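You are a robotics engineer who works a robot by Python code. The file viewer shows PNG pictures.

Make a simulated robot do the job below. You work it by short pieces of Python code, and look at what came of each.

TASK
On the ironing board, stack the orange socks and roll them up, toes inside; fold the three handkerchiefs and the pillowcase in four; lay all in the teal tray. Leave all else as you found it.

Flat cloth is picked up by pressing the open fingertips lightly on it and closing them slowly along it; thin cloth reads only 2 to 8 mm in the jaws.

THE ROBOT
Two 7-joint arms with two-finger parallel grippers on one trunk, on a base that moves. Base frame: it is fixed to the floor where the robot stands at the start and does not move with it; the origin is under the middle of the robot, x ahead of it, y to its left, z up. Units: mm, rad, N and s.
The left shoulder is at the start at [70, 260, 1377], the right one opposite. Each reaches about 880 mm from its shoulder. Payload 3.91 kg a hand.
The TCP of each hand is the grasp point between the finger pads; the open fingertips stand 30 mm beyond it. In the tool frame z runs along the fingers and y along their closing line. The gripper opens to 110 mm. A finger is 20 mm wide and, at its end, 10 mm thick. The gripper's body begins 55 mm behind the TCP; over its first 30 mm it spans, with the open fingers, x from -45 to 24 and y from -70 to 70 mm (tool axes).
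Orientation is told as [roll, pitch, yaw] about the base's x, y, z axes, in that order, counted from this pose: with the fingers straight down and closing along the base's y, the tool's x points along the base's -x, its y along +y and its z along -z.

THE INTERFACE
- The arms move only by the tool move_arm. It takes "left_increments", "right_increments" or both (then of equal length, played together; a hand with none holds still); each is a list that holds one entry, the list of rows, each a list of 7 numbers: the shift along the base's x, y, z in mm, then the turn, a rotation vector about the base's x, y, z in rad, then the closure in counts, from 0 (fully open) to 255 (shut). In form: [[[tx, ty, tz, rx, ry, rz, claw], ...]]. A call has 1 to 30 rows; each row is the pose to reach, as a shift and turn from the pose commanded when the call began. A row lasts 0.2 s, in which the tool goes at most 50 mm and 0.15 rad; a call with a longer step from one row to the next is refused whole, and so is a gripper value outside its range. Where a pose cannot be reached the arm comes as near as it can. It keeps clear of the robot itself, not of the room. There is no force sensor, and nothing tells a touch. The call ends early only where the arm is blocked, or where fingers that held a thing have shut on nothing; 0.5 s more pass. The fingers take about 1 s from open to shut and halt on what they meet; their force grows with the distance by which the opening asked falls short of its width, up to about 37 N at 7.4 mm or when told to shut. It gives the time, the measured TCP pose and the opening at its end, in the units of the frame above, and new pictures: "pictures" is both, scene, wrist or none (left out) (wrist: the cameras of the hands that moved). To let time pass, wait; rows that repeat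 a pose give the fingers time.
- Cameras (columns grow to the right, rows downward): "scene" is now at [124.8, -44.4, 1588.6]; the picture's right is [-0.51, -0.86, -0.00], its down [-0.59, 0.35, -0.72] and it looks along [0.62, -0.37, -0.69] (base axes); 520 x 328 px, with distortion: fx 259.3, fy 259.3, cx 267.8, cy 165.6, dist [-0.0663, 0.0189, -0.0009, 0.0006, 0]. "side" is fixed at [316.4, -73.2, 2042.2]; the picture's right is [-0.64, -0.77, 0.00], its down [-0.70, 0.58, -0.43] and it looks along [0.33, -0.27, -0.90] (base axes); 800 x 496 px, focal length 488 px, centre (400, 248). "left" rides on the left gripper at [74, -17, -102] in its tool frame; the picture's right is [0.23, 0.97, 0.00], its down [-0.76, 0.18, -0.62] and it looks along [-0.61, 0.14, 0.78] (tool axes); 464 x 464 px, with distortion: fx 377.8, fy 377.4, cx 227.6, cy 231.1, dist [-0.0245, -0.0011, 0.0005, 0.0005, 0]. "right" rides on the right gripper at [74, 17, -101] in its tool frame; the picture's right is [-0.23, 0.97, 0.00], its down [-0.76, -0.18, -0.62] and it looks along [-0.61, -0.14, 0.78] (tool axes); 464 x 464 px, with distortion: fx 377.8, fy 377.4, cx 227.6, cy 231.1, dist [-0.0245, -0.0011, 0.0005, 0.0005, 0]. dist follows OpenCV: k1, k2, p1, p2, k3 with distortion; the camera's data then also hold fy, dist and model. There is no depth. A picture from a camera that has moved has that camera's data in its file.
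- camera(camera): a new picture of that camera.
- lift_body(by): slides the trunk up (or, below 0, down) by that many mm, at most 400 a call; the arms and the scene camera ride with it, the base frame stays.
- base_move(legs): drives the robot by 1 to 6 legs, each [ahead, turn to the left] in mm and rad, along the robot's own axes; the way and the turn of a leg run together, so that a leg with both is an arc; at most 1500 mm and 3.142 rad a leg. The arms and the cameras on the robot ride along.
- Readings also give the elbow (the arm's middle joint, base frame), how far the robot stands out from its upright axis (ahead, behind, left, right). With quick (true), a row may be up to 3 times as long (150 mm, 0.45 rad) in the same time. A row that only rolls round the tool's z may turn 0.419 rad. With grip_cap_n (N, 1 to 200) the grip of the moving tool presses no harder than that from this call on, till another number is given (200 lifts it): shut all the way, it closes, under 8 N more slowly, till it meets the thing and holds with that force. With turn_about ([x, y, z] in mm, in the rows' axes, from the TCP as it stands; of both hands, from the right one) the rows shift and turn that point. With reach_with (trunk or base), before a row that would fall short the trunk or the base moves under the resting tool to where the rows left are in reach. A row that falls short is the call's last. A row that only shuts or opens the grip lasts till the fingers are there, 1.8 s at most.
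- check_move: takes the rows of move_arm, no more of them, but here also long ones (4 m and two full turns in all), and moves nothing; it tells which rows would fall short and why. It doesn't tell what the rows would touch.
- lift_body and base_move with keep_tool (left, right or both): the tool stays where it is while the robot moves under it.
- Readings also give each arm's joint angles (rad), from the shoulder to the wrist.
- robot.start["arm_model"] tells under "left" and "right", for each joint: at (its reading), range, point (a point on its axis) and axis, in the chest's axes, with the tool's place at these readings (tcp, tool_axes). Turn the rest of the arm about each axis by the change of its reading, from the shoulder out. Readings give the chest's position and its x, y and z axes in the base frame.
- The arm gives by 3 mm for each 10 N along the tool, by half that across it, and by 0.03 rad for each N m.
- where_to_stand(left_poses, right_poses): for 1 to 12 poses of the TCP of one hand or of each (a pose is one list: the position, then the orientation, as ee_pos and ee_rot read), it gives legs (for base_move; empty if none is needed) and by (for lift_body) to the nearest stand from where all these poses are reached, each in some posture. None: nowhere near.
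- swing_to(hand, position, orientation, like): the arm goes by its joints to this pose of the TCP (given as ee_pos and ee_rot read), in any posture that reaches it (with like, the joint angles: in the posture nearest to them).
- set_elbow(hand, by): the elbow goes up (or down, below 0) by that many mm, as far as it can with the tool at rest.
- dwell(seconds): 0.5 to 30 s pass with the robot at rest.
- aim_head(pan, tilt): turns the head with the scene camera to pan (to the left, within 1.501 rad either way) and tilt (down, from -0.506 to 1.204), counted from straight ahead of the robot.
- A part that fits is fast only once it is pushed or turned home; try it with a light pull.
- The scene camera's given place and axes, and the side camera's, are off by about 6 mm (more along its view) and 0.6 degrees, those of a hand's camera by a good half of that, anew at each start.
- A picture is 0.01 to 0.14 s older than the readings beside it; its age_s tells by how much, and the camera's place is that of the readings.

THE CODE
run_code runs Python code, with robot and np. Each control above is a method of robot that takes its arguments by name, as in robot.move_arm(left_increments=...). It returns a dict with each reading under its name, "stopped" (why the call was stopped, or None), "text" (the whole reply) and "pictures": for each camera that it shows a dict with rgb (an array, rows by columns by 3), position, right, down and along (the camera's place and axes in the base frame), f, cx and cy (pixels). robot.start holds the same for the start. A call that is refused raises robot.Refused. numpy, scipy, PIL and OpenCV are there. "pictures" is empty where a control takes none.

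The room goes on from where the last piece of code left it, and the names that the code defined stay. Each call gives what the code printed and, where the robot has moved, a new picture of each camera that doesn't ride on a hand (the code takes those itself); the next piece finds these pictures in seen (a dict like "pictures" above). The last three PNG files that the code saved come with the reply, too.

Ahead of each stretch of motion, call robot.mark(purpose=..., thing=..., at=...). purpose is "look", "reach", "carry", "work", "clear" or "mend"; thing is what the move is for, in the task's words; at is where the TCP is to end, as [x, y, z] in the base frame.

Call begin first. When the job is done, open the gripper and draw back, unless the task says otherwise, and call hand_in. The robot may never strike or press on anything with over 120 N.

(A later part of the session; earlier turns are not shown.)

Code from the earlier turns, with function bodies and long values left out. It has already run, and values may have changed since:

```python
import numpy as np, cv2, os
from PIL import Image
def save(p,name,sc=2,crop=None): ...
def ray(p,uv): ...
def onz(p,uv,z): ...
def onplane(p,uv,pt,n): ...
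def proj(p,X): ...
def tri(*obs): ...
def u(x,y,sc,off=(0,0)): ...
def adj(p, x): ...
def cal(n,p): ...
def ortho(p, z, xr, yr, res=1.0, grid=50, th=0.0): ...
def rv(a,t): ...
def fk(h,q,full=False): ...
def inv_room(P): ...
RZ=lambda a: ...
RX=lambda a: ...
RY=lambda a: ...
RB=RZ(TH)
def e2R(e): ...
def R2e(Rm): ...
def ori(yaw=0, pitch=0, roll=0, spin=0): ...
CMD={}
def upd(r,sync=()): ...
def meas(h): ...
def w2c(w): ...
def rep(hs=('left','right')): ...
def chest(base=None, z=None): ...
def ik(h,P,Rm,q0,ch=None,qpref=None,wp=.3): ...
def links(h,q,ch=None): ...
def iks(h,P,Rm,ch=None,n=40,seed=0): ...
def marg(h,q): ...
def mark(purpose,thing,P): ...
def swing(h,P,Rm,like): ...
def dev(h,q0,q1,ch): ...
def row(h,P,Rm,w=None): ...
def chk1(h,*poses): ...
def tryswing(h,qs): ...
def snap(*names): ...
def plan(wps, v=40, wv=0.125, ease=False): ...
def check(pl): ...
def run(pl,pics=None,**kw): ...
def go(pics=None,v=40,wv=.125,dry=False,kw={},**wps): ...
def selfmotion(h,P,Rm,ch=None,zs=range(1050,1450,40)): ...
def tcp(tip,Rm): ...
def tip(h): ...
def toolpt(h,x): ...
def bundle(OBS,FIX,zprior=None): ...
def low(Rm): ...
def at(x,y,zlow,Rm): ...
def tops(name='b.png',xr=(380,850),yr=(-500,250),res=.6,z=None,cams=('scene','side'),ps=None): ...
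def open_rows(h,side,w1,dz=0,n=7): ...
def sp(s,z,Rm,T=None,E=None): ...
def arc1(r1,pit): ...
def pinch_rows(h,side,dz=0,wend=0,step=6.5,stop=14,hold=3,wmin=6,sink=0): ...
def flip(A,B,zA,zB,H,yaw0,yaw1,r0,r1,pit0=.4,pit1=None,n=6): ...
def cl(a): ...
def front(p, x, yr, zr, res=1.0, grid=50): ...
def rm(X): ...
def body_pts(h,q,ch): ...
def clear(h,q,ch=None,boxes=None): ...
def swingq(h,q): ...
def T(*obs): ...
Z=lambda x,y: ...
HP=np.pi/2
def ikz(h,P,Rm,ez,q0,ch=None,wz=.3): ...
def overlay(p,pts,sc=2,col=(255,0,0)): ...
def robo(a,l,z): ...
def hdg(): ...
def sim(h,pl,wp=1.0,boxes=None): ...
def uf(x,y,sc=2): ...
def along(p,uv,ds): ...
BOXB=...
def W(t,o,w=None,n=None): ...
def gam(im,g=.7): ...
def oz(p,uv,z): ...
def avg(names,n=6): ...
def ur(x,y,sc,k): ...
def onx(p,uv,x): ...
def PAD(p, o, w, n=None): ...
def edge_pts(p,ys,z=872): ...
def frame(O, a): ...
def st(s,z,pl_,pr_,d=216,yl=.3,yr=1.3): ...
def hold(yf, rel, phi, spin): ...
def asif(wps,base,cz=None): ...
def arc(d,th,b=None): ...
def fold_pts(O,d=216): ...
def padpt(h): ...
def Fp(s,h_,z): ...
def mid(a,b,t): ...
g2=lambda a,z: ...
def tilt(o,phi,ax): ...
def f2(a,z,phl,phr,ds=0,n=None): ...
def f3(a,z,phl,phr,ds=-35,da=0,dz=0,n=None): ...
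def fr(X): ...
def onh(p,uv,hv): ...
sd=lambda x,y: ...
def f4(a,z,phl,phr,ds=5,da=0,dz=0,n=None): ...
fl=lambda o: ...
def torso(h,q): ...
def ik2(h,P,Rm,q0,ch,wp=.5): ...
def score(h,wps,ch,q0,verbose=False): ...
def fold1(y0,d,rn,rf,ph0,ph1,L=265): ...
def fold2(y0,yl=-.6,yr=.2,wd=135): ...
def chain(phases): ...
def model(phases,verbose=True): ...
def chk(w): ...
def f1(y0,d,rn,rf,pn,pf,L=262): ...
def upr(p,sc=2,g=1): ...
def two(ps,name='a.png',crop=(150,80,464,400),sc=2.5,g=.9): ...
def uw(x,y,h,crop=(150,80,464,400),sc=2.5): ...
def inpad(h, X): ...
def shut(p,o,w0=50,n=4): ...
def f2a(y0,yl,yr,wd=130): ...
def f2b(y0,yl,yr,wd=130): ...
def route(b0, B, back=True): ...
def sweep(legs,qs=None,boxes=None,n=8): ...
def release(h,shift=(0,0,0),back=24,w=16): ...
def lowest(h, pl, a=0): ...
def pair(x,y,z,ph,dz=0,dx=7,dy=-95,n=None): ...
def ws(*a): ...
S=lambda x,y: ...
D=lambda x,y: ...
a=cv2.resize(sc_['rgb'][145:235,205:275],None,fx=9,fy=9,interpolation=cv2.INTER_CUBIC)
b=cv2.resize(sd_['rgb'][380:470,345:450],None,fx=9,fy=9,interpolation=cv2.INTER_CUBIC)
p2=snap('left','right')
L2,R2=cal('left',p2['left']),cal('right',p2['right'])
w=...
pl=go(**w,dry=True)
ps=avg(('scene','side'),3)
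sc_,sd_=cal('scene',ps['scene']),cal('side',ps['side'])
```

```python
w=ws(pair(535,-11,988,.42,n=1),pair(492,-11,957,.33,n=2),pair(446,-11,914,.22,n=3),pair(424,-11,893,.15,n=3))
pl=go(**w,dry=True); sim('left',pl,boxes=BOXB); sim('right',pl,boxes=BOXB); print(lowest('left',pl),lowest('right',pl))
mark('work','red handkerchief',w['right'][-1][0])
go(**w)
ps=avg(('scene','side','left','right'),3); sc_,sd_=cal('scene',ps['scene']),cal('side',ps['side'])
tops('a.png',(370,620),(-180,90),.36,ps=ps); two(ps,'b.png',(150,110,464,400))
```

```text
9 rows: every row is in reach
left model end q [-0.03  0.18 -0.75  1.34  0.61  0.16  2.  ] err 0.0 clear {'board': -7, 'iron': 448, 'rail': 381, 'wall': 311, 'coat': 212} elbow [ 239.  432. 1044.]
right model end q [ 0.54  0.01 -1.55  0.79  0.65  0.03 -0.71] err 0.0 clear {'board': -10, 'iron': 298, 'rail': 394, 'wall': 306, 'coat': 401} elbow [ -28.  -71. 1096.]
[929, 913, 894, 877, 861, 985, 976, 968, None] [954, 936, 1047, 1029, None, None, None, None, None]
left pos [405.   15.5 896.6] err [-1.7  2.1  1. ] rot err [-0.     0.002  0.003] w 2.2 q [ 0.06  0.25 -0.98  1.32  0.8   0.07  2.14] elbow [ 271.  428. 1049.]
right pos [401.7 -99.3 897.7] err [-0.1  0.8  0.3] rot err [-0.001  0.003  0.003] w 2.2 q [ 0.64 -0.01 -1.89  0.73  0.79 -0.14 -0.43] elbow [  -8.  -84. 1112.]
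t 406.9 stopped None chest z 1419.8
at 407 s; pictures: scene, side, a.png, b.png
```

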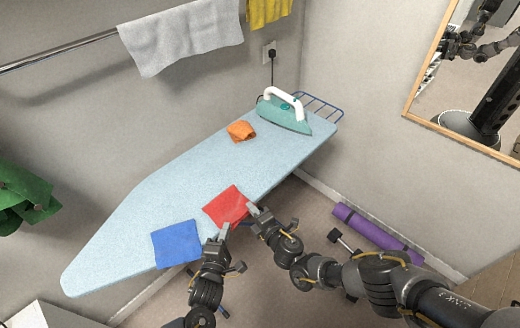

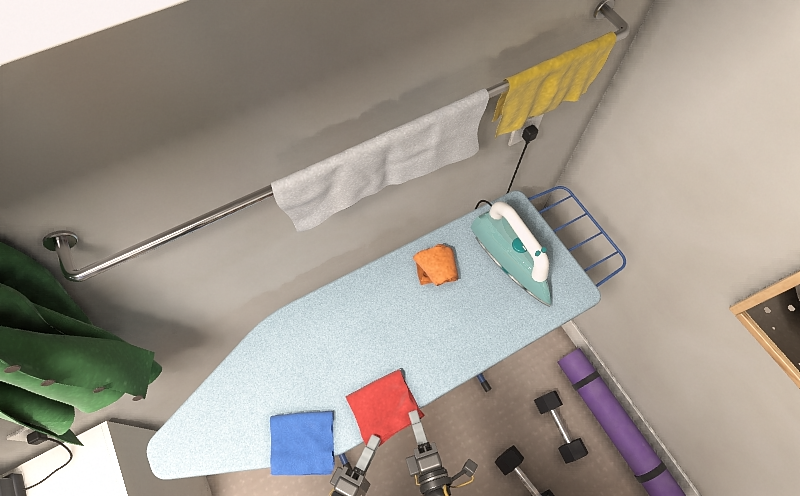

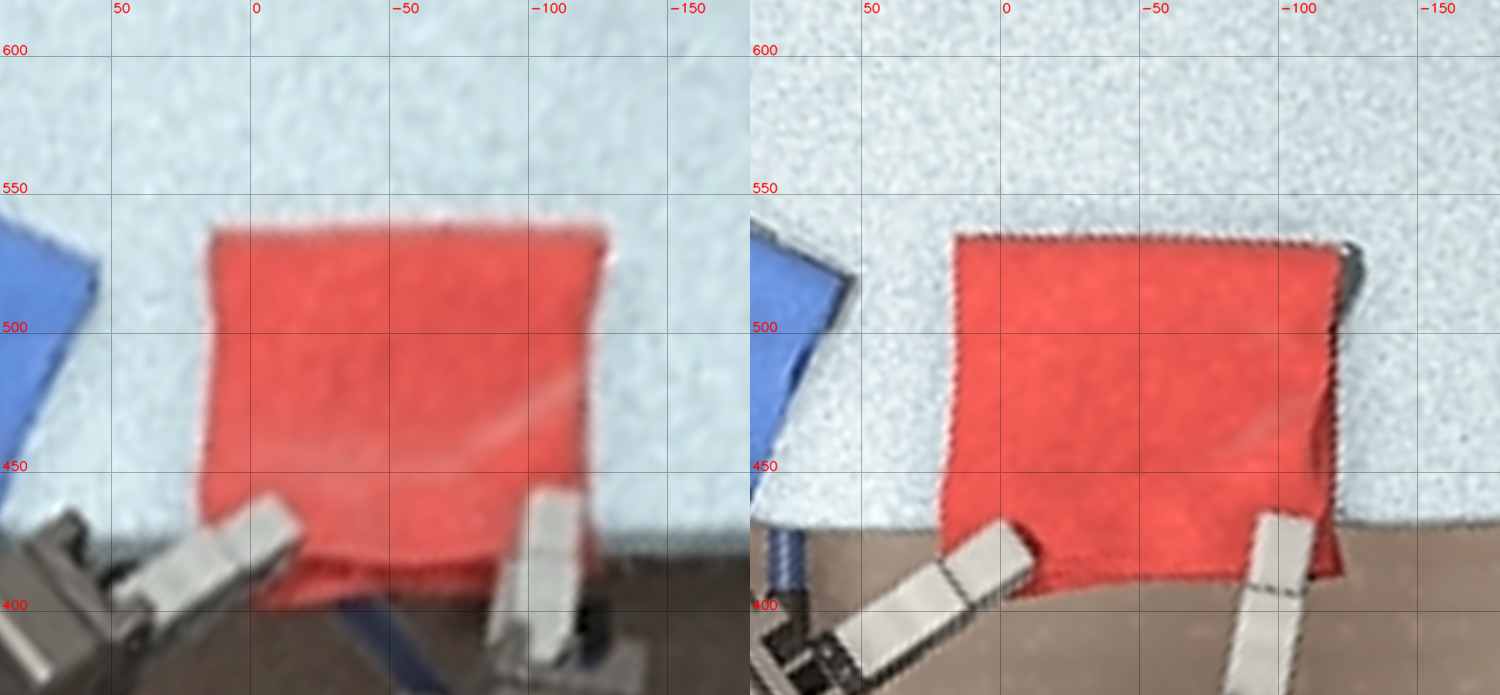

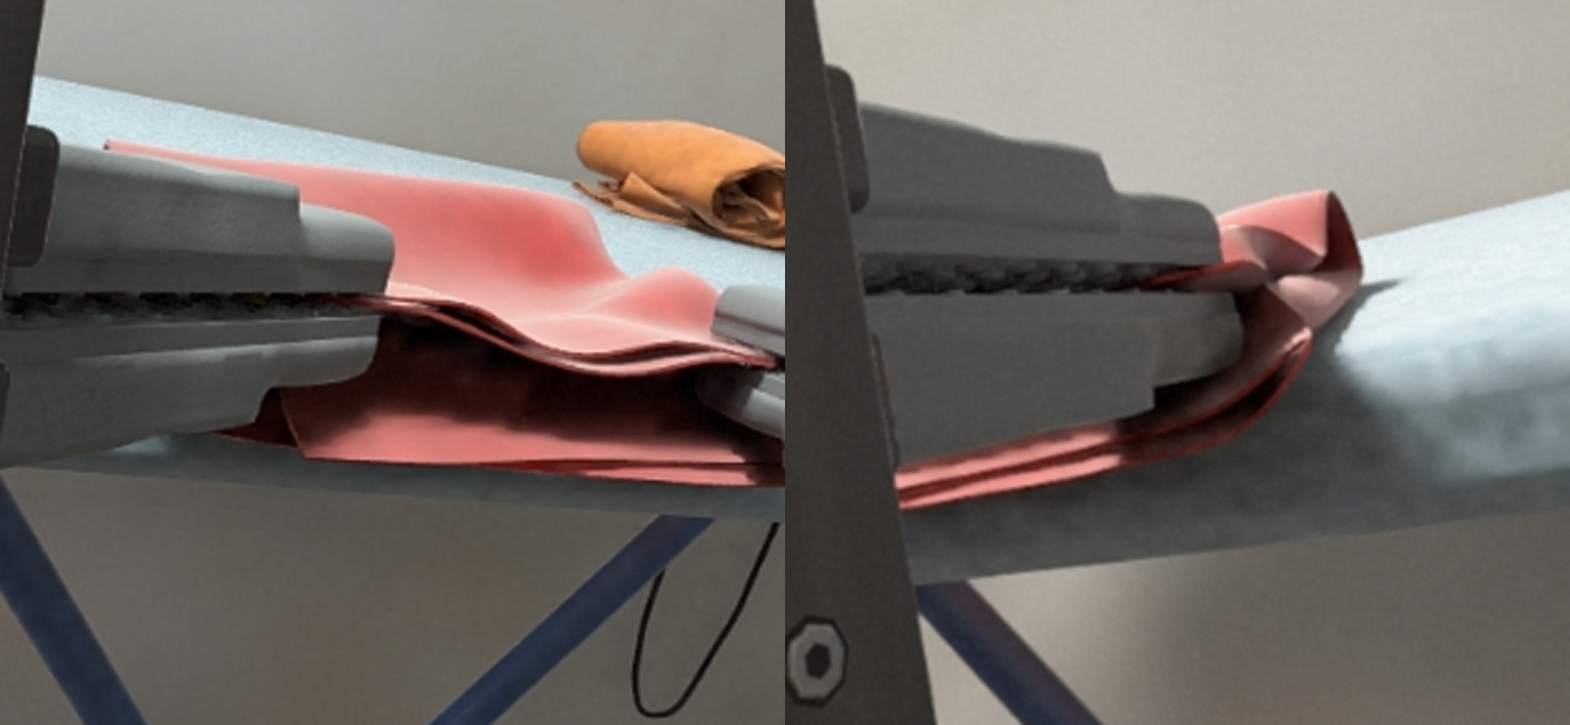

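```python
for P,o,_ in pl['left']:
    pts=np.array([(x,y,z) for x in (-45,24) for y in (-70,70) for z in (-55,-85)],float)@o.T+P
    pts=pts[pts[:,2]<P[2]]; print(pts[pts[:,0].argmax()].round())
tops('a.png',(370,620),(-20,270),.36,ps=ps)
```

```text
[495.  84. 929.]
[476.  84. 914.]
[457.  84. 895.]
[442.  84. 878.]
[428.  84. 861.]
[418.  84. 848.]
[410.  84. 839.]
[404.  84. 831.]
[401.  84. 826.]
at 407 s; pictures: a.png
```

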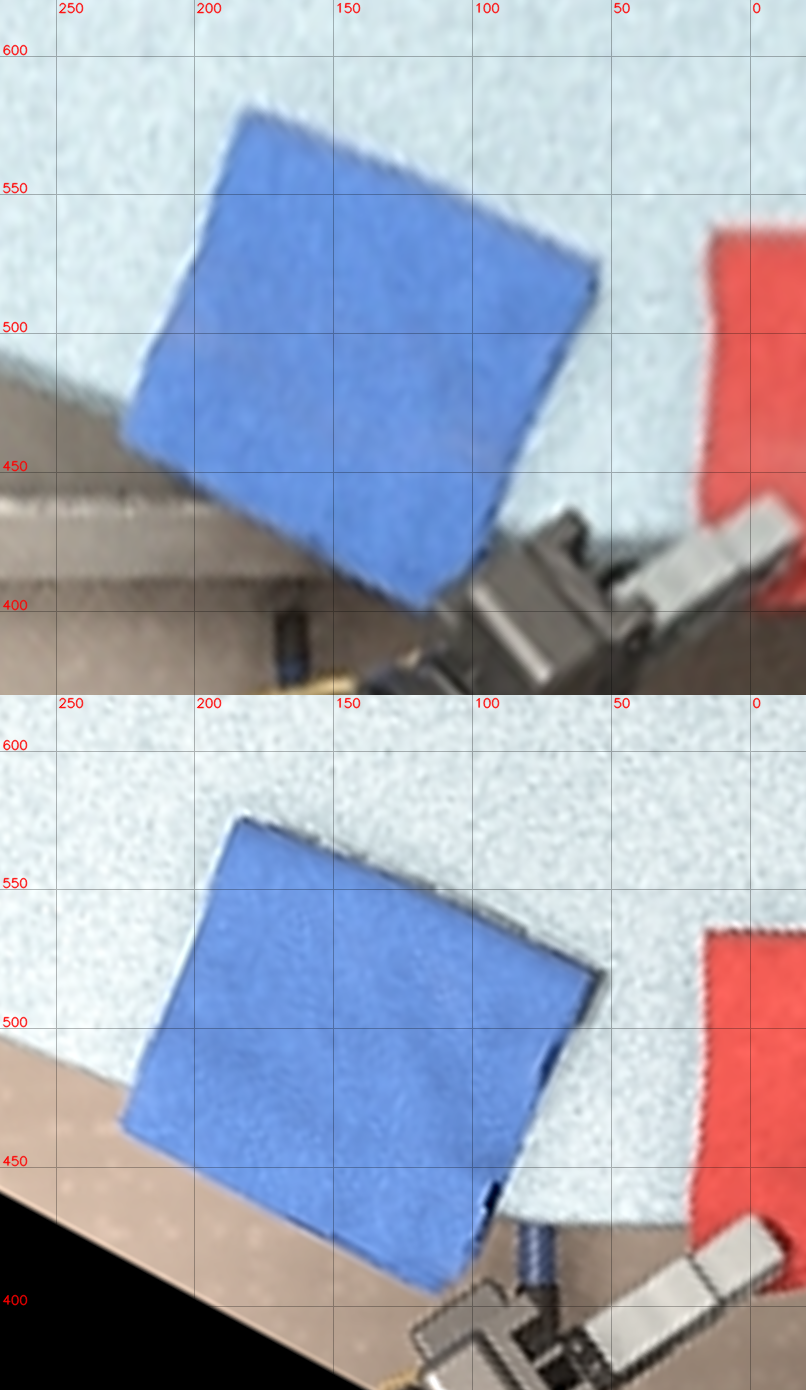

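```python
oL_,oR_=CMD['left'][1],CMD['right'][1]; pL,pR=padpt('left'),padpt('right')
wl=[PAD(pL,oL_,16,2),PAD(pL+[-16,8,-1],oL_,18,2),PAD(pL+[-36,14,-2],oL_,20,1)]
wr=[PAD(pR,oR_,16,2),PAD(pR+[-20,2,-1],oR_,18,2),PAD(pR+[-42,4,-2],oR_,20,1)]
mark('clear','red handkerchief',wr[-1][0])
go(left=wl,right=wr)
ps=avg(('scene','side','left','right'),3); sc_,sd_=cal('scene',ps['scene']),cal('side',ps['side'])
tops('a.png',(370,620),(-180,90),.36,ps=ps); two(ps,'b.png',(150,110,464,400))
```

```text
left pos [370.7  29.1 903.6] err [-1.4  1.7  1.1] rot err [-0.002  0.001  0.002] w 20.4 q [-0.01  0.25 -1.    1.4   0.84  0.07  2.06] elbow [ 252.  446. 1046.]
right pos [360.4 -95.1 904.6] err [-0.8  0.9  0.3] rot err [-0.003  0.003  0.003] w 19.6 q [ 0.66  0.11 -1.97  0.98  0.88 -0.25 -0.51] elbow [ -41. -121. 1113.]
t 408.9 stopped None chest z 1419.7
at 409 s; pictures: scene, side, a.png, b.png
```

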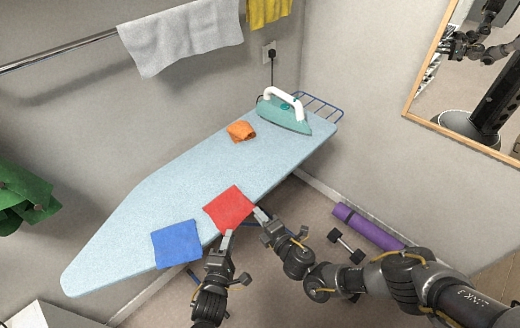

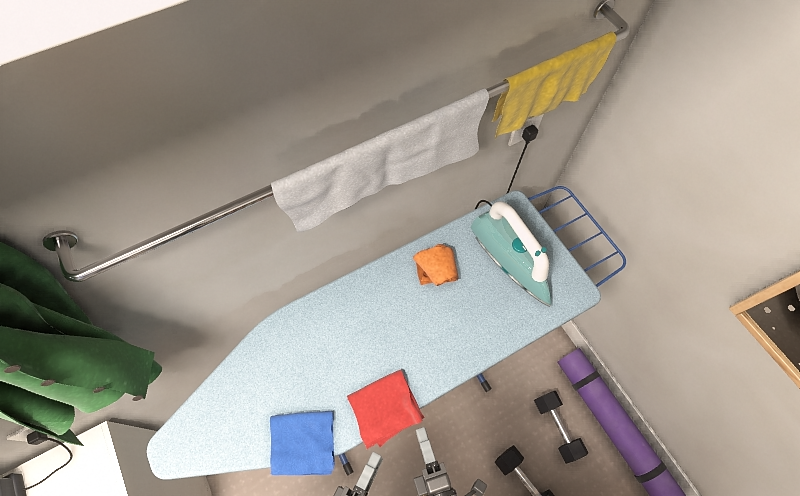

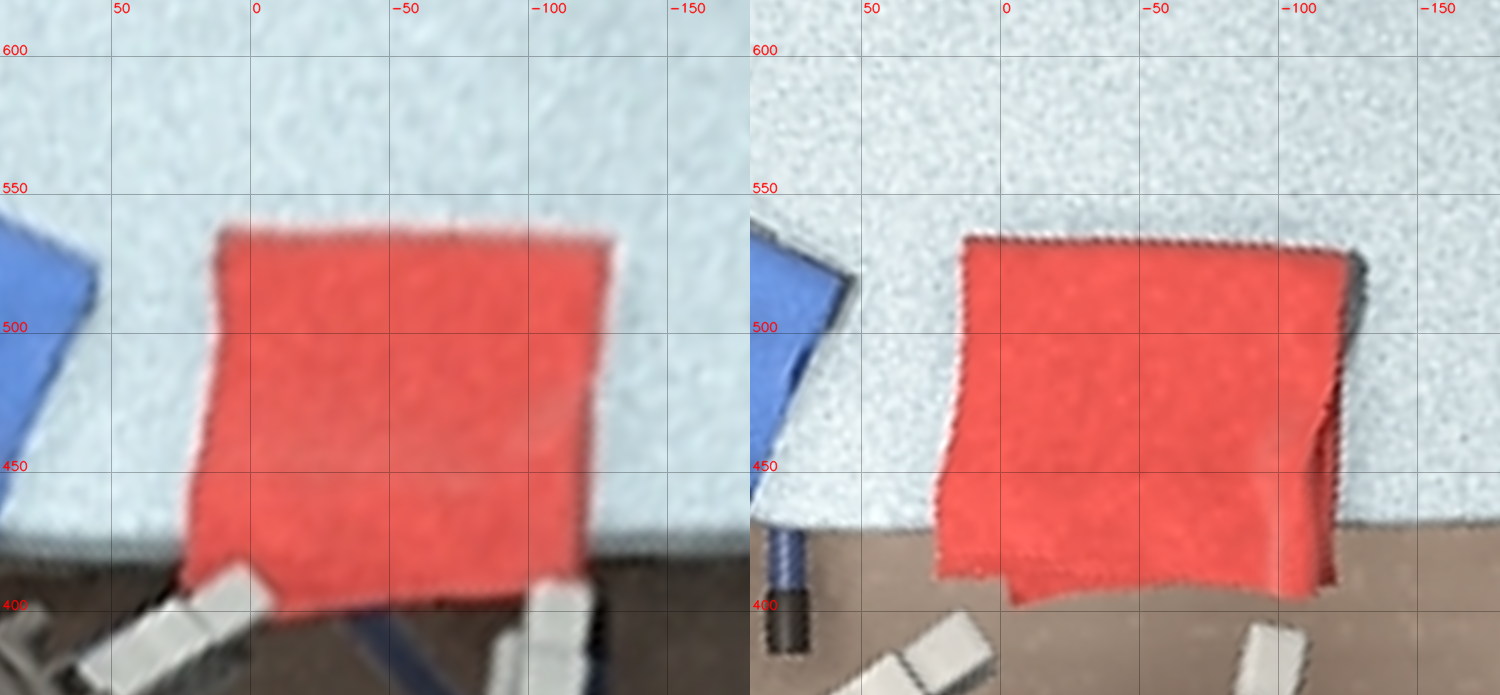

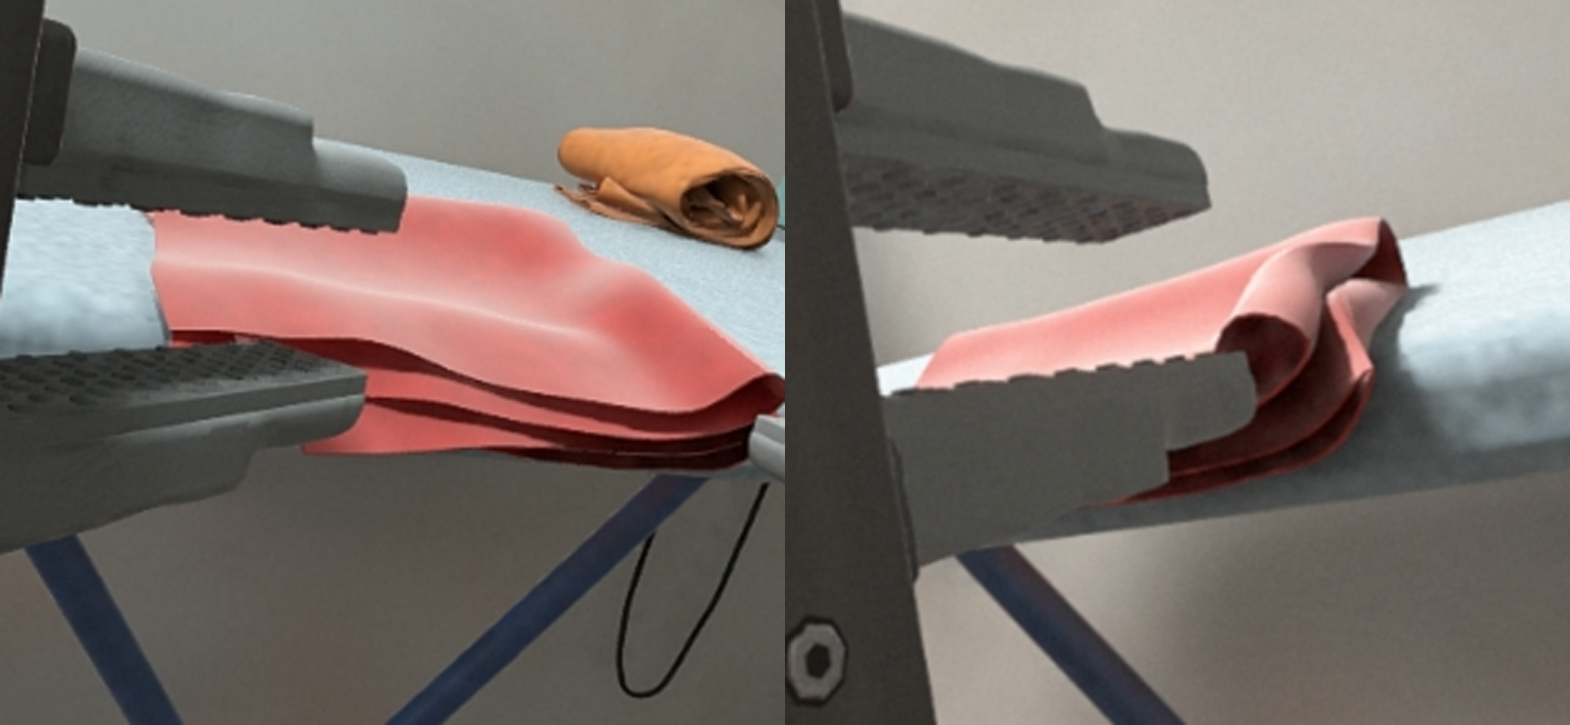

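```python
save(sc_,'a.png',6,(100,0,330,110)); save(sd_,'b.png',5,(440,0,680,170)); save(sd_,'c.png',4,(470,300,800,496))
print(sc_['position']@RB, sd_['position']@RB)
```

```text
[  49.5398  183.5087 1621.8079] [ 325.6114   -9.759  2039.2569]
at 409 s; pictures: a.png, b.png, c.png
```

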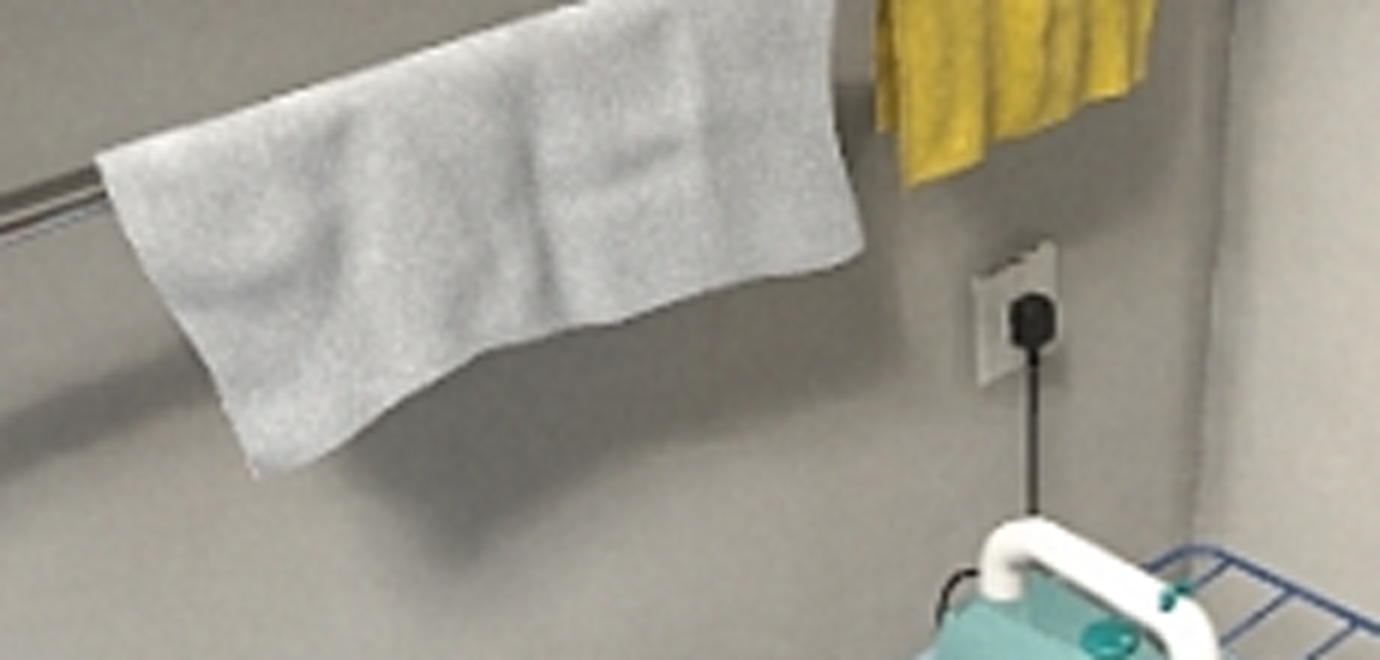

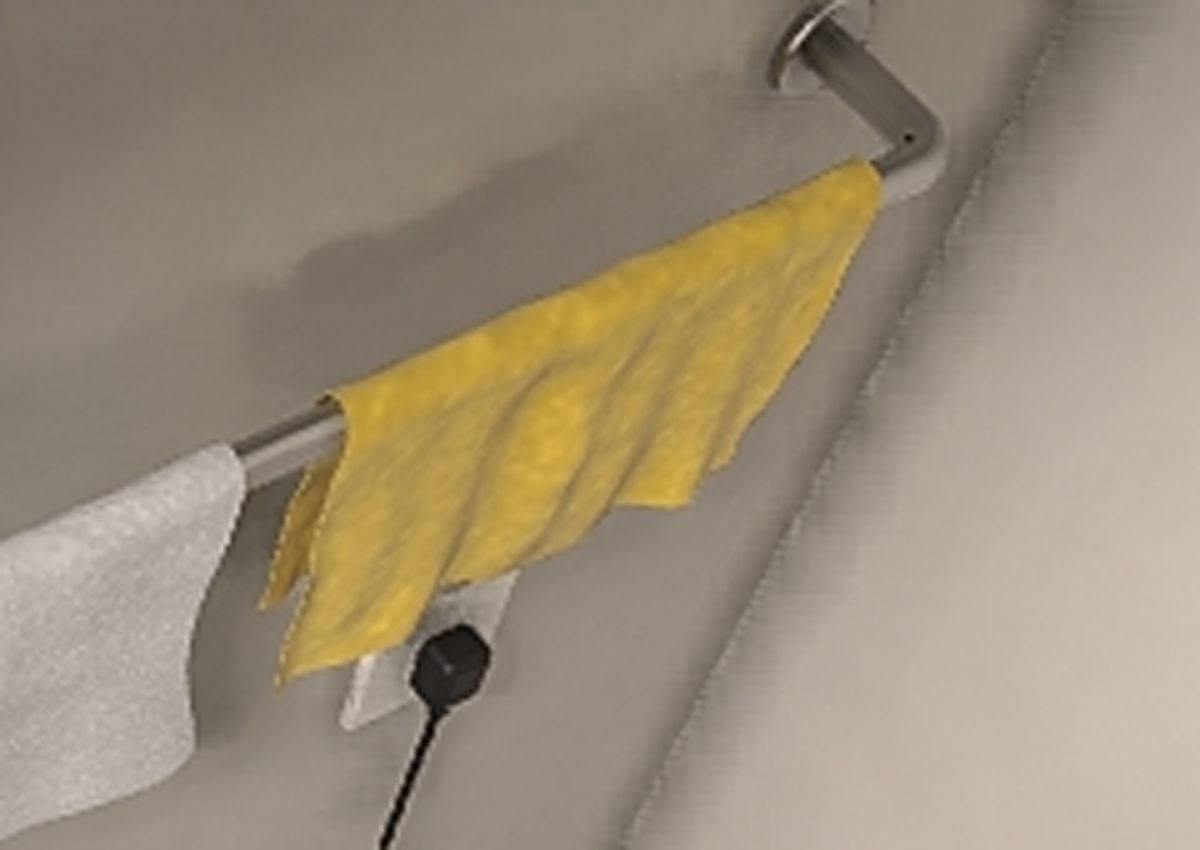

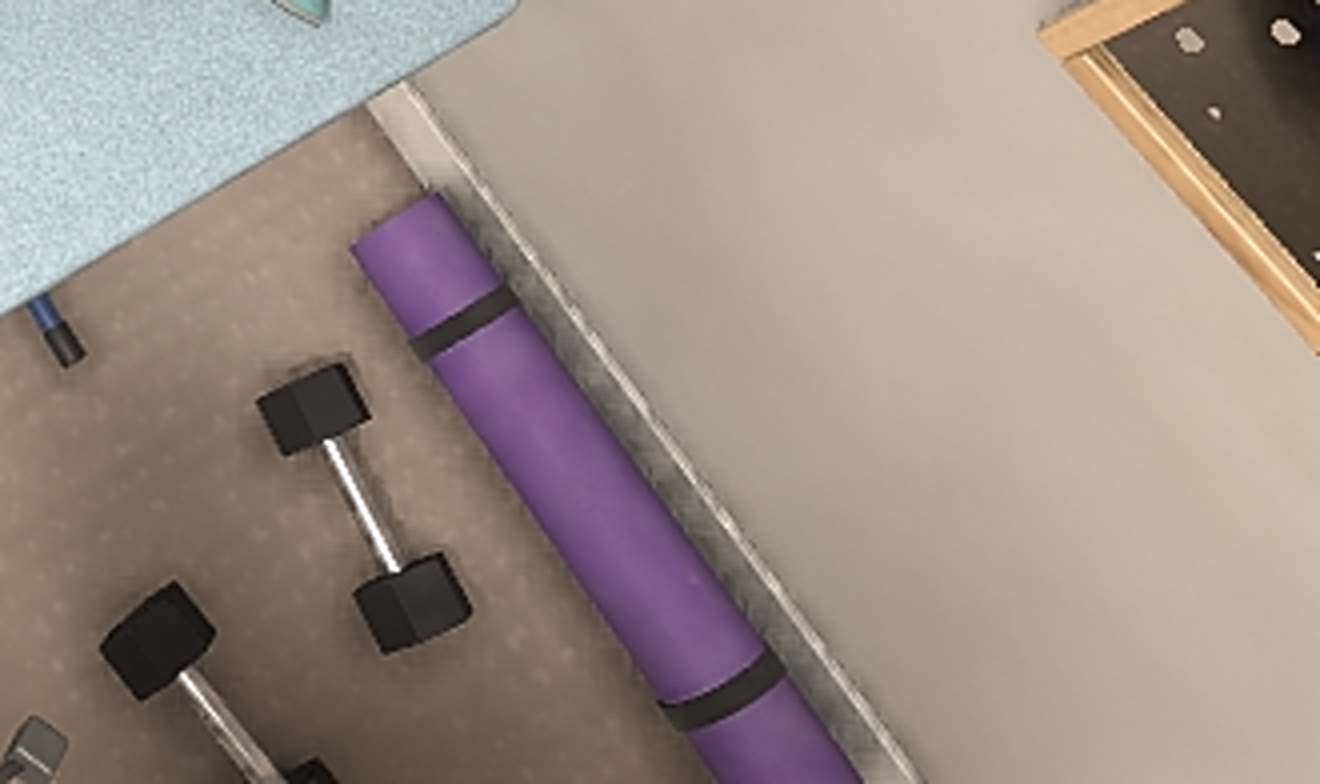

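```python
S=lambda x,y:(sc_,u(x,y,6,(100,0))); D=lambda x,y:(sd_,u(x,y,5,(440,0))); F=lambda x,y:(sd_,u(x,y,4,(470,300)))
print('yellow left',T(S(910,187),D(276,688)),'back',T(S(877,131),D(260,610)))
print('yellow right',T(S(1146,78),D(729,464)),'bulge',T(S(1131,94),D(692,504)),T(S(985,160),D(410,640)))
print('white right',T(S(864,248),D(196,748)))
print('rail end',onx(*D(930,170),785))
print('corner',onx(*D(900,320),867),onx(*D(700,695),867),onx(*S(1215,300),867))
print('skirting',oz(*F(400,150),0),oz(*F(405,82),80),oz(*F(900,750),80))
for xy in ((102,648),(175,582),(140,700),(290,775),(258,402),(388,655)): print('dumbbell',oz(*F(*xy),50).round())
print('foot',oz(*F(72,362),15).round(),'mirror',onx(*F(1040,35),300))
YS=dict(sc=sc_,sd=sd_)
```

```text
yellow left (array([ 781.9, -479. , 1245.2]), [1.9, 1.9]) back (array([ 801.7, -475.6, 1274.4]), [0.3, 0.3])
yellow right (array([ 787. , -707.1, 1251.8]), [0.7, 0.7]) bulge (array([ 778. , -681.6, 1249.7]), [0.6, 0.6]) (array([ 776.6, -539.8, 1245.8]), [1.2, 1.2])
white right (array([ 790.3, -448.6, 1215.5]), [0.4, 0.4])
rail end [ 785.     -737.8535 1391.0803]
corner [ 867.     -904.2963 1173.2808] [ 867.     -904.0349  888.2346] [ 867.     -915.043  1002.8059]
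skirting [ 460.4991 -912.2778    0.    ] [ 511.0341 -925.1515   80.    ] [-206.2182 -940.212    80.    ]
dumbbell [ 206. -357.   50.]
dumbbell [ 221. -449.   50.]
dumbbell [ 152. -364.   50.]
dumbbell [  35. -450.   50.]
dumbbell [ 319. -614.   50.]
dumbbell [  74. -589.   50.]
foot [ 440. -481.   15.] mirror [ 300.     -444.0175 1485.2309]
at 409 s; pictures: none, as the robot has not moved
```

```python
BOXB['side']=((-900,-1000,0),(900,-908,2500)); BOXB['plug']=((815,-690,1050),(870,-635,1110))
def updir(ph): return np.array([np.cos(ph),0,-np.sin(ph)]),np.array([np.sin(ph),0,np.cos(ph)])
def ypick(ph,rl,rr):
    up,nrm=updir(ph); oL=hold(0,rl,ph,-HP); oR=hold(0,rr,ph,-HP)
    gL=np.array([781,-491,1245])+17*up; gR=np.array([782,-694,1251])+17*up
    return {'left':[PAD(gL-80*oL[:,2],oL,56),PAD(gL,oL,50),PAD(gL,oL,0),W((640,-400,1235),hold(-.3,rl+.2,0,-HP))],
            'right':[PAD(gR-80*oR[:,2],oR,56),PAD(gR,oR,50),PAD(gR,oR,0),W((575,-610,1235),hold(-.3,rr+.2,0,-HP))]}
QS={'left':[1.,0,-.8,.8,.6,.4,1.9],'right':[1.2,.6,-1.2,.8,.6,.3,-1.2]}
for B,cz,ph,rl,rr in (((160,-60,-.2),1220,-.55,-.45,.5),((160,-60,-.3),1220,-.55,-.45,.4),((160,-60,-.3),1280,-.5,-.45,.4)):
    w=ypick(ph,rl,rr); print(B,cz,ph,rl,rr)
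    for h in w: score(h,w[h],chest(B,cz),QS[h],True)
```

```text
(160, -60, -0.2) 1220 -0.55 -0.45 0.5
     [ 1.32 -0.39 -1.77  1.11  1.16 -0.81  1.95] 31.9 166 -3.18 [ 566.  -52. 1130.] {'board': 144, 'iron': 119, 'rail': 111, 'wall': 118, 'coat': 286, 'side': 449, 'plug': 229}
     [ 1.6  -0.39 -1.95  0.95  0.73 -0.99  2.63] 45.3 174 -4.52 [ 578.  -54. 1218.] {'board': 221, 'iron': 142, 'rail': 54, 'wall': 62, 'coat': 283, 'side': 429, 'plug': 220}
     [ 1.54 -0.39 -1.95  0.9   0.75 -0.93  2.61] 48.2 173 -4.81 [ 578.  -53. 1199.] {'board': 199, 'iron': 129, 'rail': 74, 'wall': 51, 'coat': 283, 'side': 432, 'plug': 209}
     [ 1.64 -0.31 -1.76  1.68  0.81 -1.65  2.55] 0.0 185 0.06 [ 595.  -29. 1240.] {'board': 255, 'iron': 168, 'rail': 158, 'wall': 212, 'coat': 265, 'side': 489, 'plug': 302}
     [ 0.99  1.05 -0.78  0.94  0.24  1.03 -0.24] 0.0 344 0.38 [ 294. -677. 1125.] {'board': 209, 'iron': 134, 'rail': 109, 'wall': 122, 'coat': 747, 'side': 15, 'plug': 133}
     [ 1.17  0.95 -0.88  0.9   0.14  0.94 -0.32] 0.0 337 0.38 [ 343. -662. 1145.] {'board': 219, 'iron': 115, 'rail': 53, 'wall': 60, 'coat': 747, 'side': 53, 'plug': 100}
     [ 1.17  0.9  -0.89  0.81  0.14  0.99 -0.35] 0.0 332 0.32 [ 359. -652. 1138.] {'board': 208, 'iron': 97, 'rail': 73, 'wall': 48, 'coat': 747, 'side': 53, 'plug': 78}
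     [ 1.08  1.78 -1.16  2.04  0.12  0.32  0.06] 0.0 370 0.47 [  62. -689. 1256.] {'board': 282, 'iron': 134, 'rail': 214, 'wall': 285, 'coat': 747, 'side': 148, 'plug': 253}
(160, -60, -0.3) 1220 -0.55 -0.45 0.4
     [ 1.29 -0.39 -1.77  1.04  1.31 -0.82  1.84] 3.6 165 -0.35 [ 562.  -92. 1122.] {'board': 133, 'iron': 91, 'rail': 115, 'wall': 123, 'coat': 295, 'side': 421, 'plug': 215}
     [ 1.64 -0.39 -2.1   0.88  0.7  -1.14  2.78] 10.1 174 -1.0 [ 578.  -94. 1227.] {'board': 218, 'iron': 111, 'rail': 58, 'wall': 61, 'coat': 291, 'side': 393, 'plug': 197}
     [ 1.59 -0.39 -2.11  0.83  0.72 -1.09  2.78] 13.1 174 -1.3 [ 578.  -94. 1210.] {'board': 198, 'iron': 96, 'rail': 78, 'wall': 49, 'coat': 291, 'side': 396, 'plug': 185}
     [ 1.72 -0.22 -1.83  1.77  0.8  -1.75  2.64] 0.0 198 0.13 [ 615.  -44. 1266.] {'board': 262, 'iron': 168, 'rail': 126, 'wall': 192, 'coat': 266, 'side': 489, 'plug': 302}
     [ 1.04  0.95 -0.87  1.02  0.27  0.85 -0.26] 0.0 335 0.47 [ 270. -674. 1116.] {'board': 199, 'iron': 127, 'rail': 112, 'wall': 125, 'coat': 763, 'side': 33, 'plug': 131}
     [ 1.21  0.81 -0.96  0.9   0.19  0.81 -0.31] 0.0 324 0.39 [ 330. -654. 1139.] {'board': 216, 'iron': 108, 'rail': 53, 'wall': 60, 'coat': 763, 'side': 64, 'plug': 99}
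     [ 1.21  0.76 -0.95  0.8   0.2   0.86 -0.34] 0.0 319 0.32 [ 346. -642. 1133.] {'board': 204, 'iron': 89, 'rail': 74, 'wall': 48, 'coat': 763, 'side': 64, 'plug': 77}
     [ 1.1   1.61 -1.06  2.07 -0.02  0.13  0.03] 0.0 372 0.44 [  54. -696. 1228.] {'board': 281, 'iron': 133, 'rail': 214, 'wall': 285, 'coat': 763, 'side': 153, 'plug': 253}
(160, -60, -0.3) 1280 -0.5 -0.45 0.4
     [ 1.16 -0.39 -1.74  1.01  1.31 -0.72  1.83] 7.2 155 -0.71 [ 547.  -88. 1140.] {'board': 148, 'iron': 102, 'rail': 110, 'wall': 124, 'coat': 298, 'side': 424, 'plug': 219}
     [ 1.52 -0.39 -2.12  0.86  0.8  -1.11  2.71] 16.2 174 -1.61 [ 577.  -93. 1247.] {'board': 225, 'iron': 124, 'rail': 56, 'wall': 60, 'coat': 291, 'side': 398, 'plug': 201}
     [ 1.47 -0.39 -2.13  0.8   0.8  -1.06  2.73] 19.5 173 -1.94 [ 575.  -92. 1231.] {'board': 206, 'iron': 109, 'rail': 76, 'wall': 50, 'coat': 292, 'side': 402, 'plug': 189}
     [ 1.73 -0.26 -2.03  1.76  0.85 -1.76  2.81] 0.0 192 0.13 [ 608.  -55. 1323.] {'board': 273, 'iron': 168, 'rail': 110, 'wall': 200, 'coat': 272, 'side': 489, 'plug': 302}
     [ 0.96  0.93 -0.87  0.99  0.29  0.89 -0.28] 0.0 331 0.45 [ 267. -668. 1155.] {'board': 223, 'iron': 137, 'rail': 108, 'wall': 126, 'coat': 763, 'side': 33, 'plug': 134}
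     [ 1.12  0.8  -0.93  0.88  0.18  0.84 -0.36] 0.0 321 0.37 [ 326. -648. 1175.] {'board': 243, 'iron': 125, 'rail': 52, 'wall': 60, 'coat': 763, 'side': 64, 'plug': 103}
     [ 1.13  0.74 -0.93  0.77  0.19  0.91 -0.38] 0.0 315 0.29 [ 344. -636. 1169.] {'board': 228, 'iron': 108, 'rail': 73, 'wall': 49, 'coat': 763, 'side': 64, 'plug': 82}
     [ 0.93  1.6  -1.13  2.07  0.17  0.14 -0.08] 0.0 372 0.45 [  59. -697. 1280.] {'board': 281, 'iron': 133, 'rail': 214, 'wall': 285, 'coat': 763, 'side': 152, 'plug': 253}
at 409 s; pictures: none, as the robot has not moved
```

```python
for hd in (-.4,-.5,-.6):
    for cz in (1220,1300):
        B=(160,-60,hd); ch=chest(B,cz)
        a=[(rl,score('left',ypick(-.55,rl,0)['left'][:3],ch,QS['left'])) for rl in (-.2,-.35,-.5,-.65)]
        b=[(rr,score('right',ypick(-.55,0,rr)['right'][:3],ch,QS['right'])) for rr in (.15,.3,.45,.55)]
        print(hd,cz,a,b)
```

```text
-0.4 1220 [(-0.2, -4.83), (-0.35, -0.46), (-0.5, 0.07), (-0.65, 0.2)] [(0.15, 0.44), (0.3, 0.3), (0.45, 0.02), (0.55, -1.44)]
-0.4 1300 [(-0.2, -5.37), (-0.35, -1.08), (-0.5, 0.04), (-0.65, 0.17)] [(0.15, 0.35), (0.3, 0.19), (0.45, -0.82), (0.55, -2.36)]
-0.5 1220 [(-0.2, -2.42), (-0.35, 0.04), (-0.5, 0.17), (-0.65, 0.3)] [(0.15, 0.3), (0.3, 0.09), (0.45, -1.76), (0.55, -3.37)]
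-0.5 1300 [(-0.2, -2.93), (-0.35, 0.01), (-0.5, 0.15), (-0.65, 0.27)] [(0.15, 0.19), (0.3, -0.53), (0.45, -2.74), (0.55, -4.26)]
-0.6 1220 [(-0.2, -0.11), (-0.35, 0.12), (-0.5, 0.24), (-0.65, 0.38)] [(0.15, 0.08), (0.3, -1.57), (0.45, -3.85), (0.55, -5.44)]
-0.6 1300 [(-0.2, -0.59), (-0.35, 0.11), (-0.5, 0.25), (-0.65, 0.37)] [(0.15, -0.6), (0.3, -2.62), (0.45, -4.79), (0.55, -6.3)]
at 409 s; pictures: none, as the robot has not moved
```

```python
from scipy.optimize import fsolve
c,_=chest(); b0=(c[0],c[1],hdg()); BY=(160,-58,-.42); CZ=1240
def twoarc(b0,B,d2):
    f=lambda p:np.array(arc(d2,B[2]-b0[2]-p[1],arc(p[0],p[1],b0))[:2])-B[:2]
    p=fsolve(f,[np.hypot(B[0]-b0[0],B[1]-b0[1])*np.sign(d2)-d2,-.1]); return [[float(p[0]),float(p[1])],[float(d2),float(B[2]-b0[2]-p[1])]]
legs=twoarc(b0,BY,140); print(legs, arc(*legs[0],b0))
PH=-.55; up,nrm=updir(PH); oL=hold(0,-.5,PH,-HP); oR=hold(0,.3,PH,-HP)
ret={'left':[W((665,-345,1190),oL,40)],'right':[W((590,-600,1200),hold(-.15,.3,PH,-HP),40)]}
wl=[(CMD['left'][0]+[-8,0,80],CMD['left'][1],24)]+asif(ret['left'],BY,CZ); wr=[(CMD['right'][0]+[-15,-10,80],CMD['right'][1],24)]+asif(ret['right'],BY,CZ)
print(wl[-1][0],wr[-1][0])
pl=go(left=wl,right=wr,dry=True)
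qs={h:sim(h,pl,boxes=BOXB)[-1] for h in ('left','right')}
sweep(legs,qs)
print([clear(h,qs[h],chest(BY,CZ),BOXB) for h in qs])
w=ypick(PH,-.5,.3); w={h:ret[h]+w[h] for h in w}
print(chk(chain([(BY,CZ,w)])))
```

```text
[[264.6699863243147, -0.5722710658375199], [140.0, 0.96627106583752]] (np.float64(76.65193678690761), np.float64(47.710781178016276), np.float64(-1.38627106583752))
[ 299.1903 -156.5781 1355.939 ] [ 121.755  -380.0858 1364.7197]
18 rows: every row is in reach
left model end q [ 0.51 -0.16 -1.08  1.86  0.99 -0.22  0.95] err 0.0 clear {'board': 43, 'iron': 433, 'rail': 430, 'wall': 467, 'coat': 328, 'side': 717, 'plug': 696} elbow [ 265.  206. 1106.]
right model end q [ 0.76  1.13 -1.14  1.89  0.71  0.17 -0.55] err 0.0 clear {'board': 45, 'iron': 335, 'rail': 490, 'wall': 469, 'coat': 502, 'side': 443, 'plug': 667} elbow [-327. -276. 1292.]
end [160.   -58.    -0.42] {'shelf': (3, 'right'), 'tray': (17, 'right'), 'dehum': (563, 'right'), 'board': (166, 'left'), 'iron': (197, 'right'), 'rail': (86, 'left'), 'wall': (179, 'left'), 'coat': (292, 'left'), 'side': (137, 'right'), 'plug': (313, 'right')}
[{'board': -12, 'iron': 125, 'rail': 188, 'wall': 179, 'coat': 292, 'side': 536, 'plug': 317}, {'board': 144, 'iron': 45, 'rail': 236, 'wall': 254, 'coat': 778, 'side': 168, 'plug': 214}]
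left hand would fall short: row 5 (row 5: the arm would meet the robot's body; short by 47.0 mm and 0.14 rad; another posture of the arm reaches the last pose; with reach_with the robot looks for a place from which the rows are in reach)
at 409 s; pictures: scene, side
```

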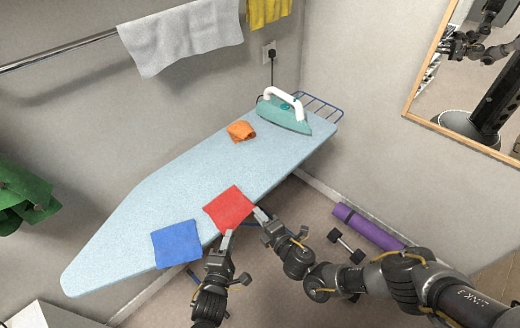

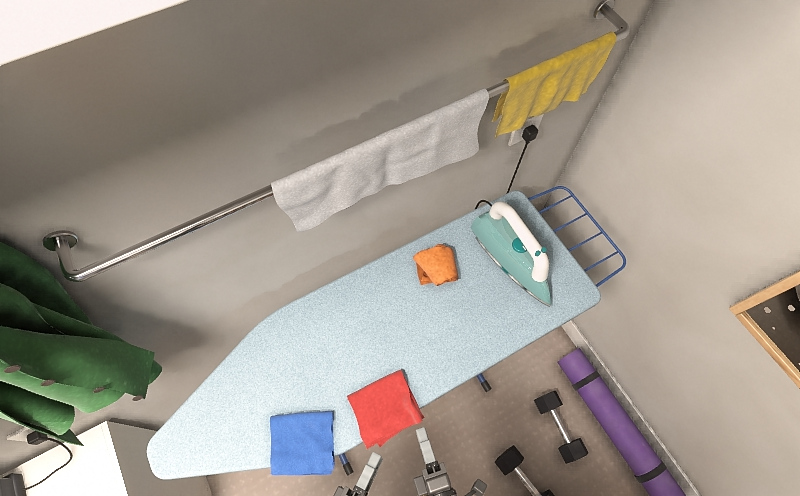

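```python
CZ=1300; BY=(160,-58,-.43)
ret={'left':[W((680,-320,1150),hold(0,-.65,-.05,-HP),40)],'right':[W((640,-560,1150),hold(0,.05,-.05,-HP),40)]}
w=ypick(PH,-.52,.28); w={h:ret[h]+w[h][:3] for h in w}
w['left']+=[W((710,-475,1225),hold(-.1,-.6,-.35,-HP)),W((630,-425,1200),hold(-.35,-.55,0,-HP)),W((640,-270,1200),hold(-.7,-.2,.2,-HP))]
w['right']+=[W((695,-685,1230),hold(-.1,.3,-.35,-HP)),W((560,-630,1200),hold(-.35,.4,0,-HP)),W((500,-440,1200),hold(-.7,.6,.2,-HP))]
model([(BY,CZ,w)]); print(chk(chain([(BY,CZ,w)])))
wl=[(CMD['left'][0]+[-8,0,80],CMD['left'][1],24)]+asif(ret['left'],BY,CZ); wr=[(CMD['right'][0]+[-15,-10,80],CMD['right'][1],24)]+asif(ret['right'],BY,CZ)
pl=go(left=wl,right=wr,dry=True)
qs={h:sim(h,pl,boxes=BOXB)[-1] for h in ('left','right')}
legs=twoarc(b0,BY,110); print(legs); sweep(legs,qs)
```

```text
left
  base [160.   -58.    -0.43]
     [ 680. -320. 1150.] [ 0.4  -0.1  -1.    2.04  1.01 -0.66  1.11] m 0.31 elb [453.  26. 962.] board 23 iron 163
     [ 722. -451. 1241.] [ 0.82 -0.26 -1.2   1.29  1.06 -0.23  1.39] m 0.15 elb [ 525.  -75. 1063.] board 123 iron 109
     [ 782. -491. 1275.] [ 1.03 -0.32 -1.21  0.94  0.98 -0.27  1.69] m 0.08 elb [ 550. -110. 1128.] board 188 rail 59
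     [ 795. -491. 1255.] [ 1.07 -0.31 -1.34  0.82  1.01 -0.31  1.85] m 0.09 elb [ 555. -110. 1136.] board 167 wall 49
     [ 710. -475. 1225.] [ 0.95 -0.17 -1.38  1.38  1.02 -0.58  1.67] m 0.23 elb [ 569.  -62. 1091.] board 152 iron 104
     [ 630. -425. 1200.] [ 0.82 -0.08 -1.31  1.89  1.03 -0.97  1.55] m 0.32 elb [ 561.  -23. 1051.] board 112 iron 136
     [ 640. -270. 1200.] [ 0.48 -0.01 -0.51  2.41 -0.42 -1.45  2.25] m 0.08 elb [504.  50. 977.] board 37 rail 168
right
  base [160.   -58.    -0.43]
     [ 640. -560. 1150.] [ 0.87  1.06 -1.27  2.01  0.38 -0.32 -0.47] m 0.51 elb [ 135. -680. 1172.] board 192 iron 43
     [ 716. -716. 1244.] [ 1.01  0.7  -0.99  0.91  0.44  0.81 -0.28] m 0.39 elb [ 264. -639. 1151.] board 188 side 54
     [ 783. -694. 1281.] [ 1.15  0.54 -0.95  0.72  0.26  0.82 -0.4 ] m 0.26 elb [ 329. -612. 1178.] board 225 rail 54
     [ 796. -694. 1261.] [ 1.16  0.46 -0.91  0.55  0.22  0.93 -0.45] m 0.14 elb [ 353. -593. 1178.] board 211 wall 48
     [ 695. -685. 1230.] [ 0.92  0.91 -0.98  1.37  0.25  0.4  -0.39] m 0.71 elb [ 189. -669. 1161.] board 212 side 93
     [ 560. -630. 1200.] [ 0.78  1.37 -1.05  2.09  0.2  -0.18 -0.25] m 0.42 elb [  37. -690. 1239.] board 246 iron 100
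     [ 500. -440. 1200.] [ 0.63  1.07 -0.85  2.5  -0.   -0.89 -0.28] m -7.4 elb [ 106. -671. 1148.] board 237 iron 94
left hand would fall short: row 7 (row 7: the arm would meet the robot's body; short by 52.0 mm and 0.07 rad; another posture of the arm reaches the last pose; with reach_with the robot looks for a place from which the rows are in reach)
right hand would fall short: row 7 (row 7: joint 4 at its end (1 is at the shoulder); short by 87.0 mm and 0.105 rad; the last pose is in reach with the trunk moved by -300.0 mm; with reach_with the robot looks for a place from which the rows are in reach)
15 rows: every row is in reach
left model end q [ 0.39 -0.11 -0.98  2.04  0.99 -0.66  1.1 ] err 0.0 clear {'board': 43, 'iron': 391, 'rail': 427, 'wall': 467, 'coat': 328, 'side': 744, 'plug': 677} elbow [ 256.  249. 1080.]
right model end q [ 0.88  1.06 -1.28  2.01  0.38 -0.32 -0.47] err 0.0 clear {'board': 45, 'iron': 315, 'rail': 491, 'wall': 469, 'coat': 502, 'side': 490, 'plug': 653} elbow [-298. -288. 1292.]
[[292.84099824713815, -0.541256625608858], [110.0, 0.9252566256088581]]
end [160.   -58.    -0.43] {'shelf': (48, 'right'), 'tray': (63, 'right'), 'dehum': (568, 'right'), 'board': (141, 'left'), 'iron': (162, 'right'), 'rail': (107, 'left'), 'wall': (178, 'left'), 'coat': (290, 'left'), 'side': (169, 'right'), 'plug': (222, 'right')}
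at 409 s; pictures: scene, side
```

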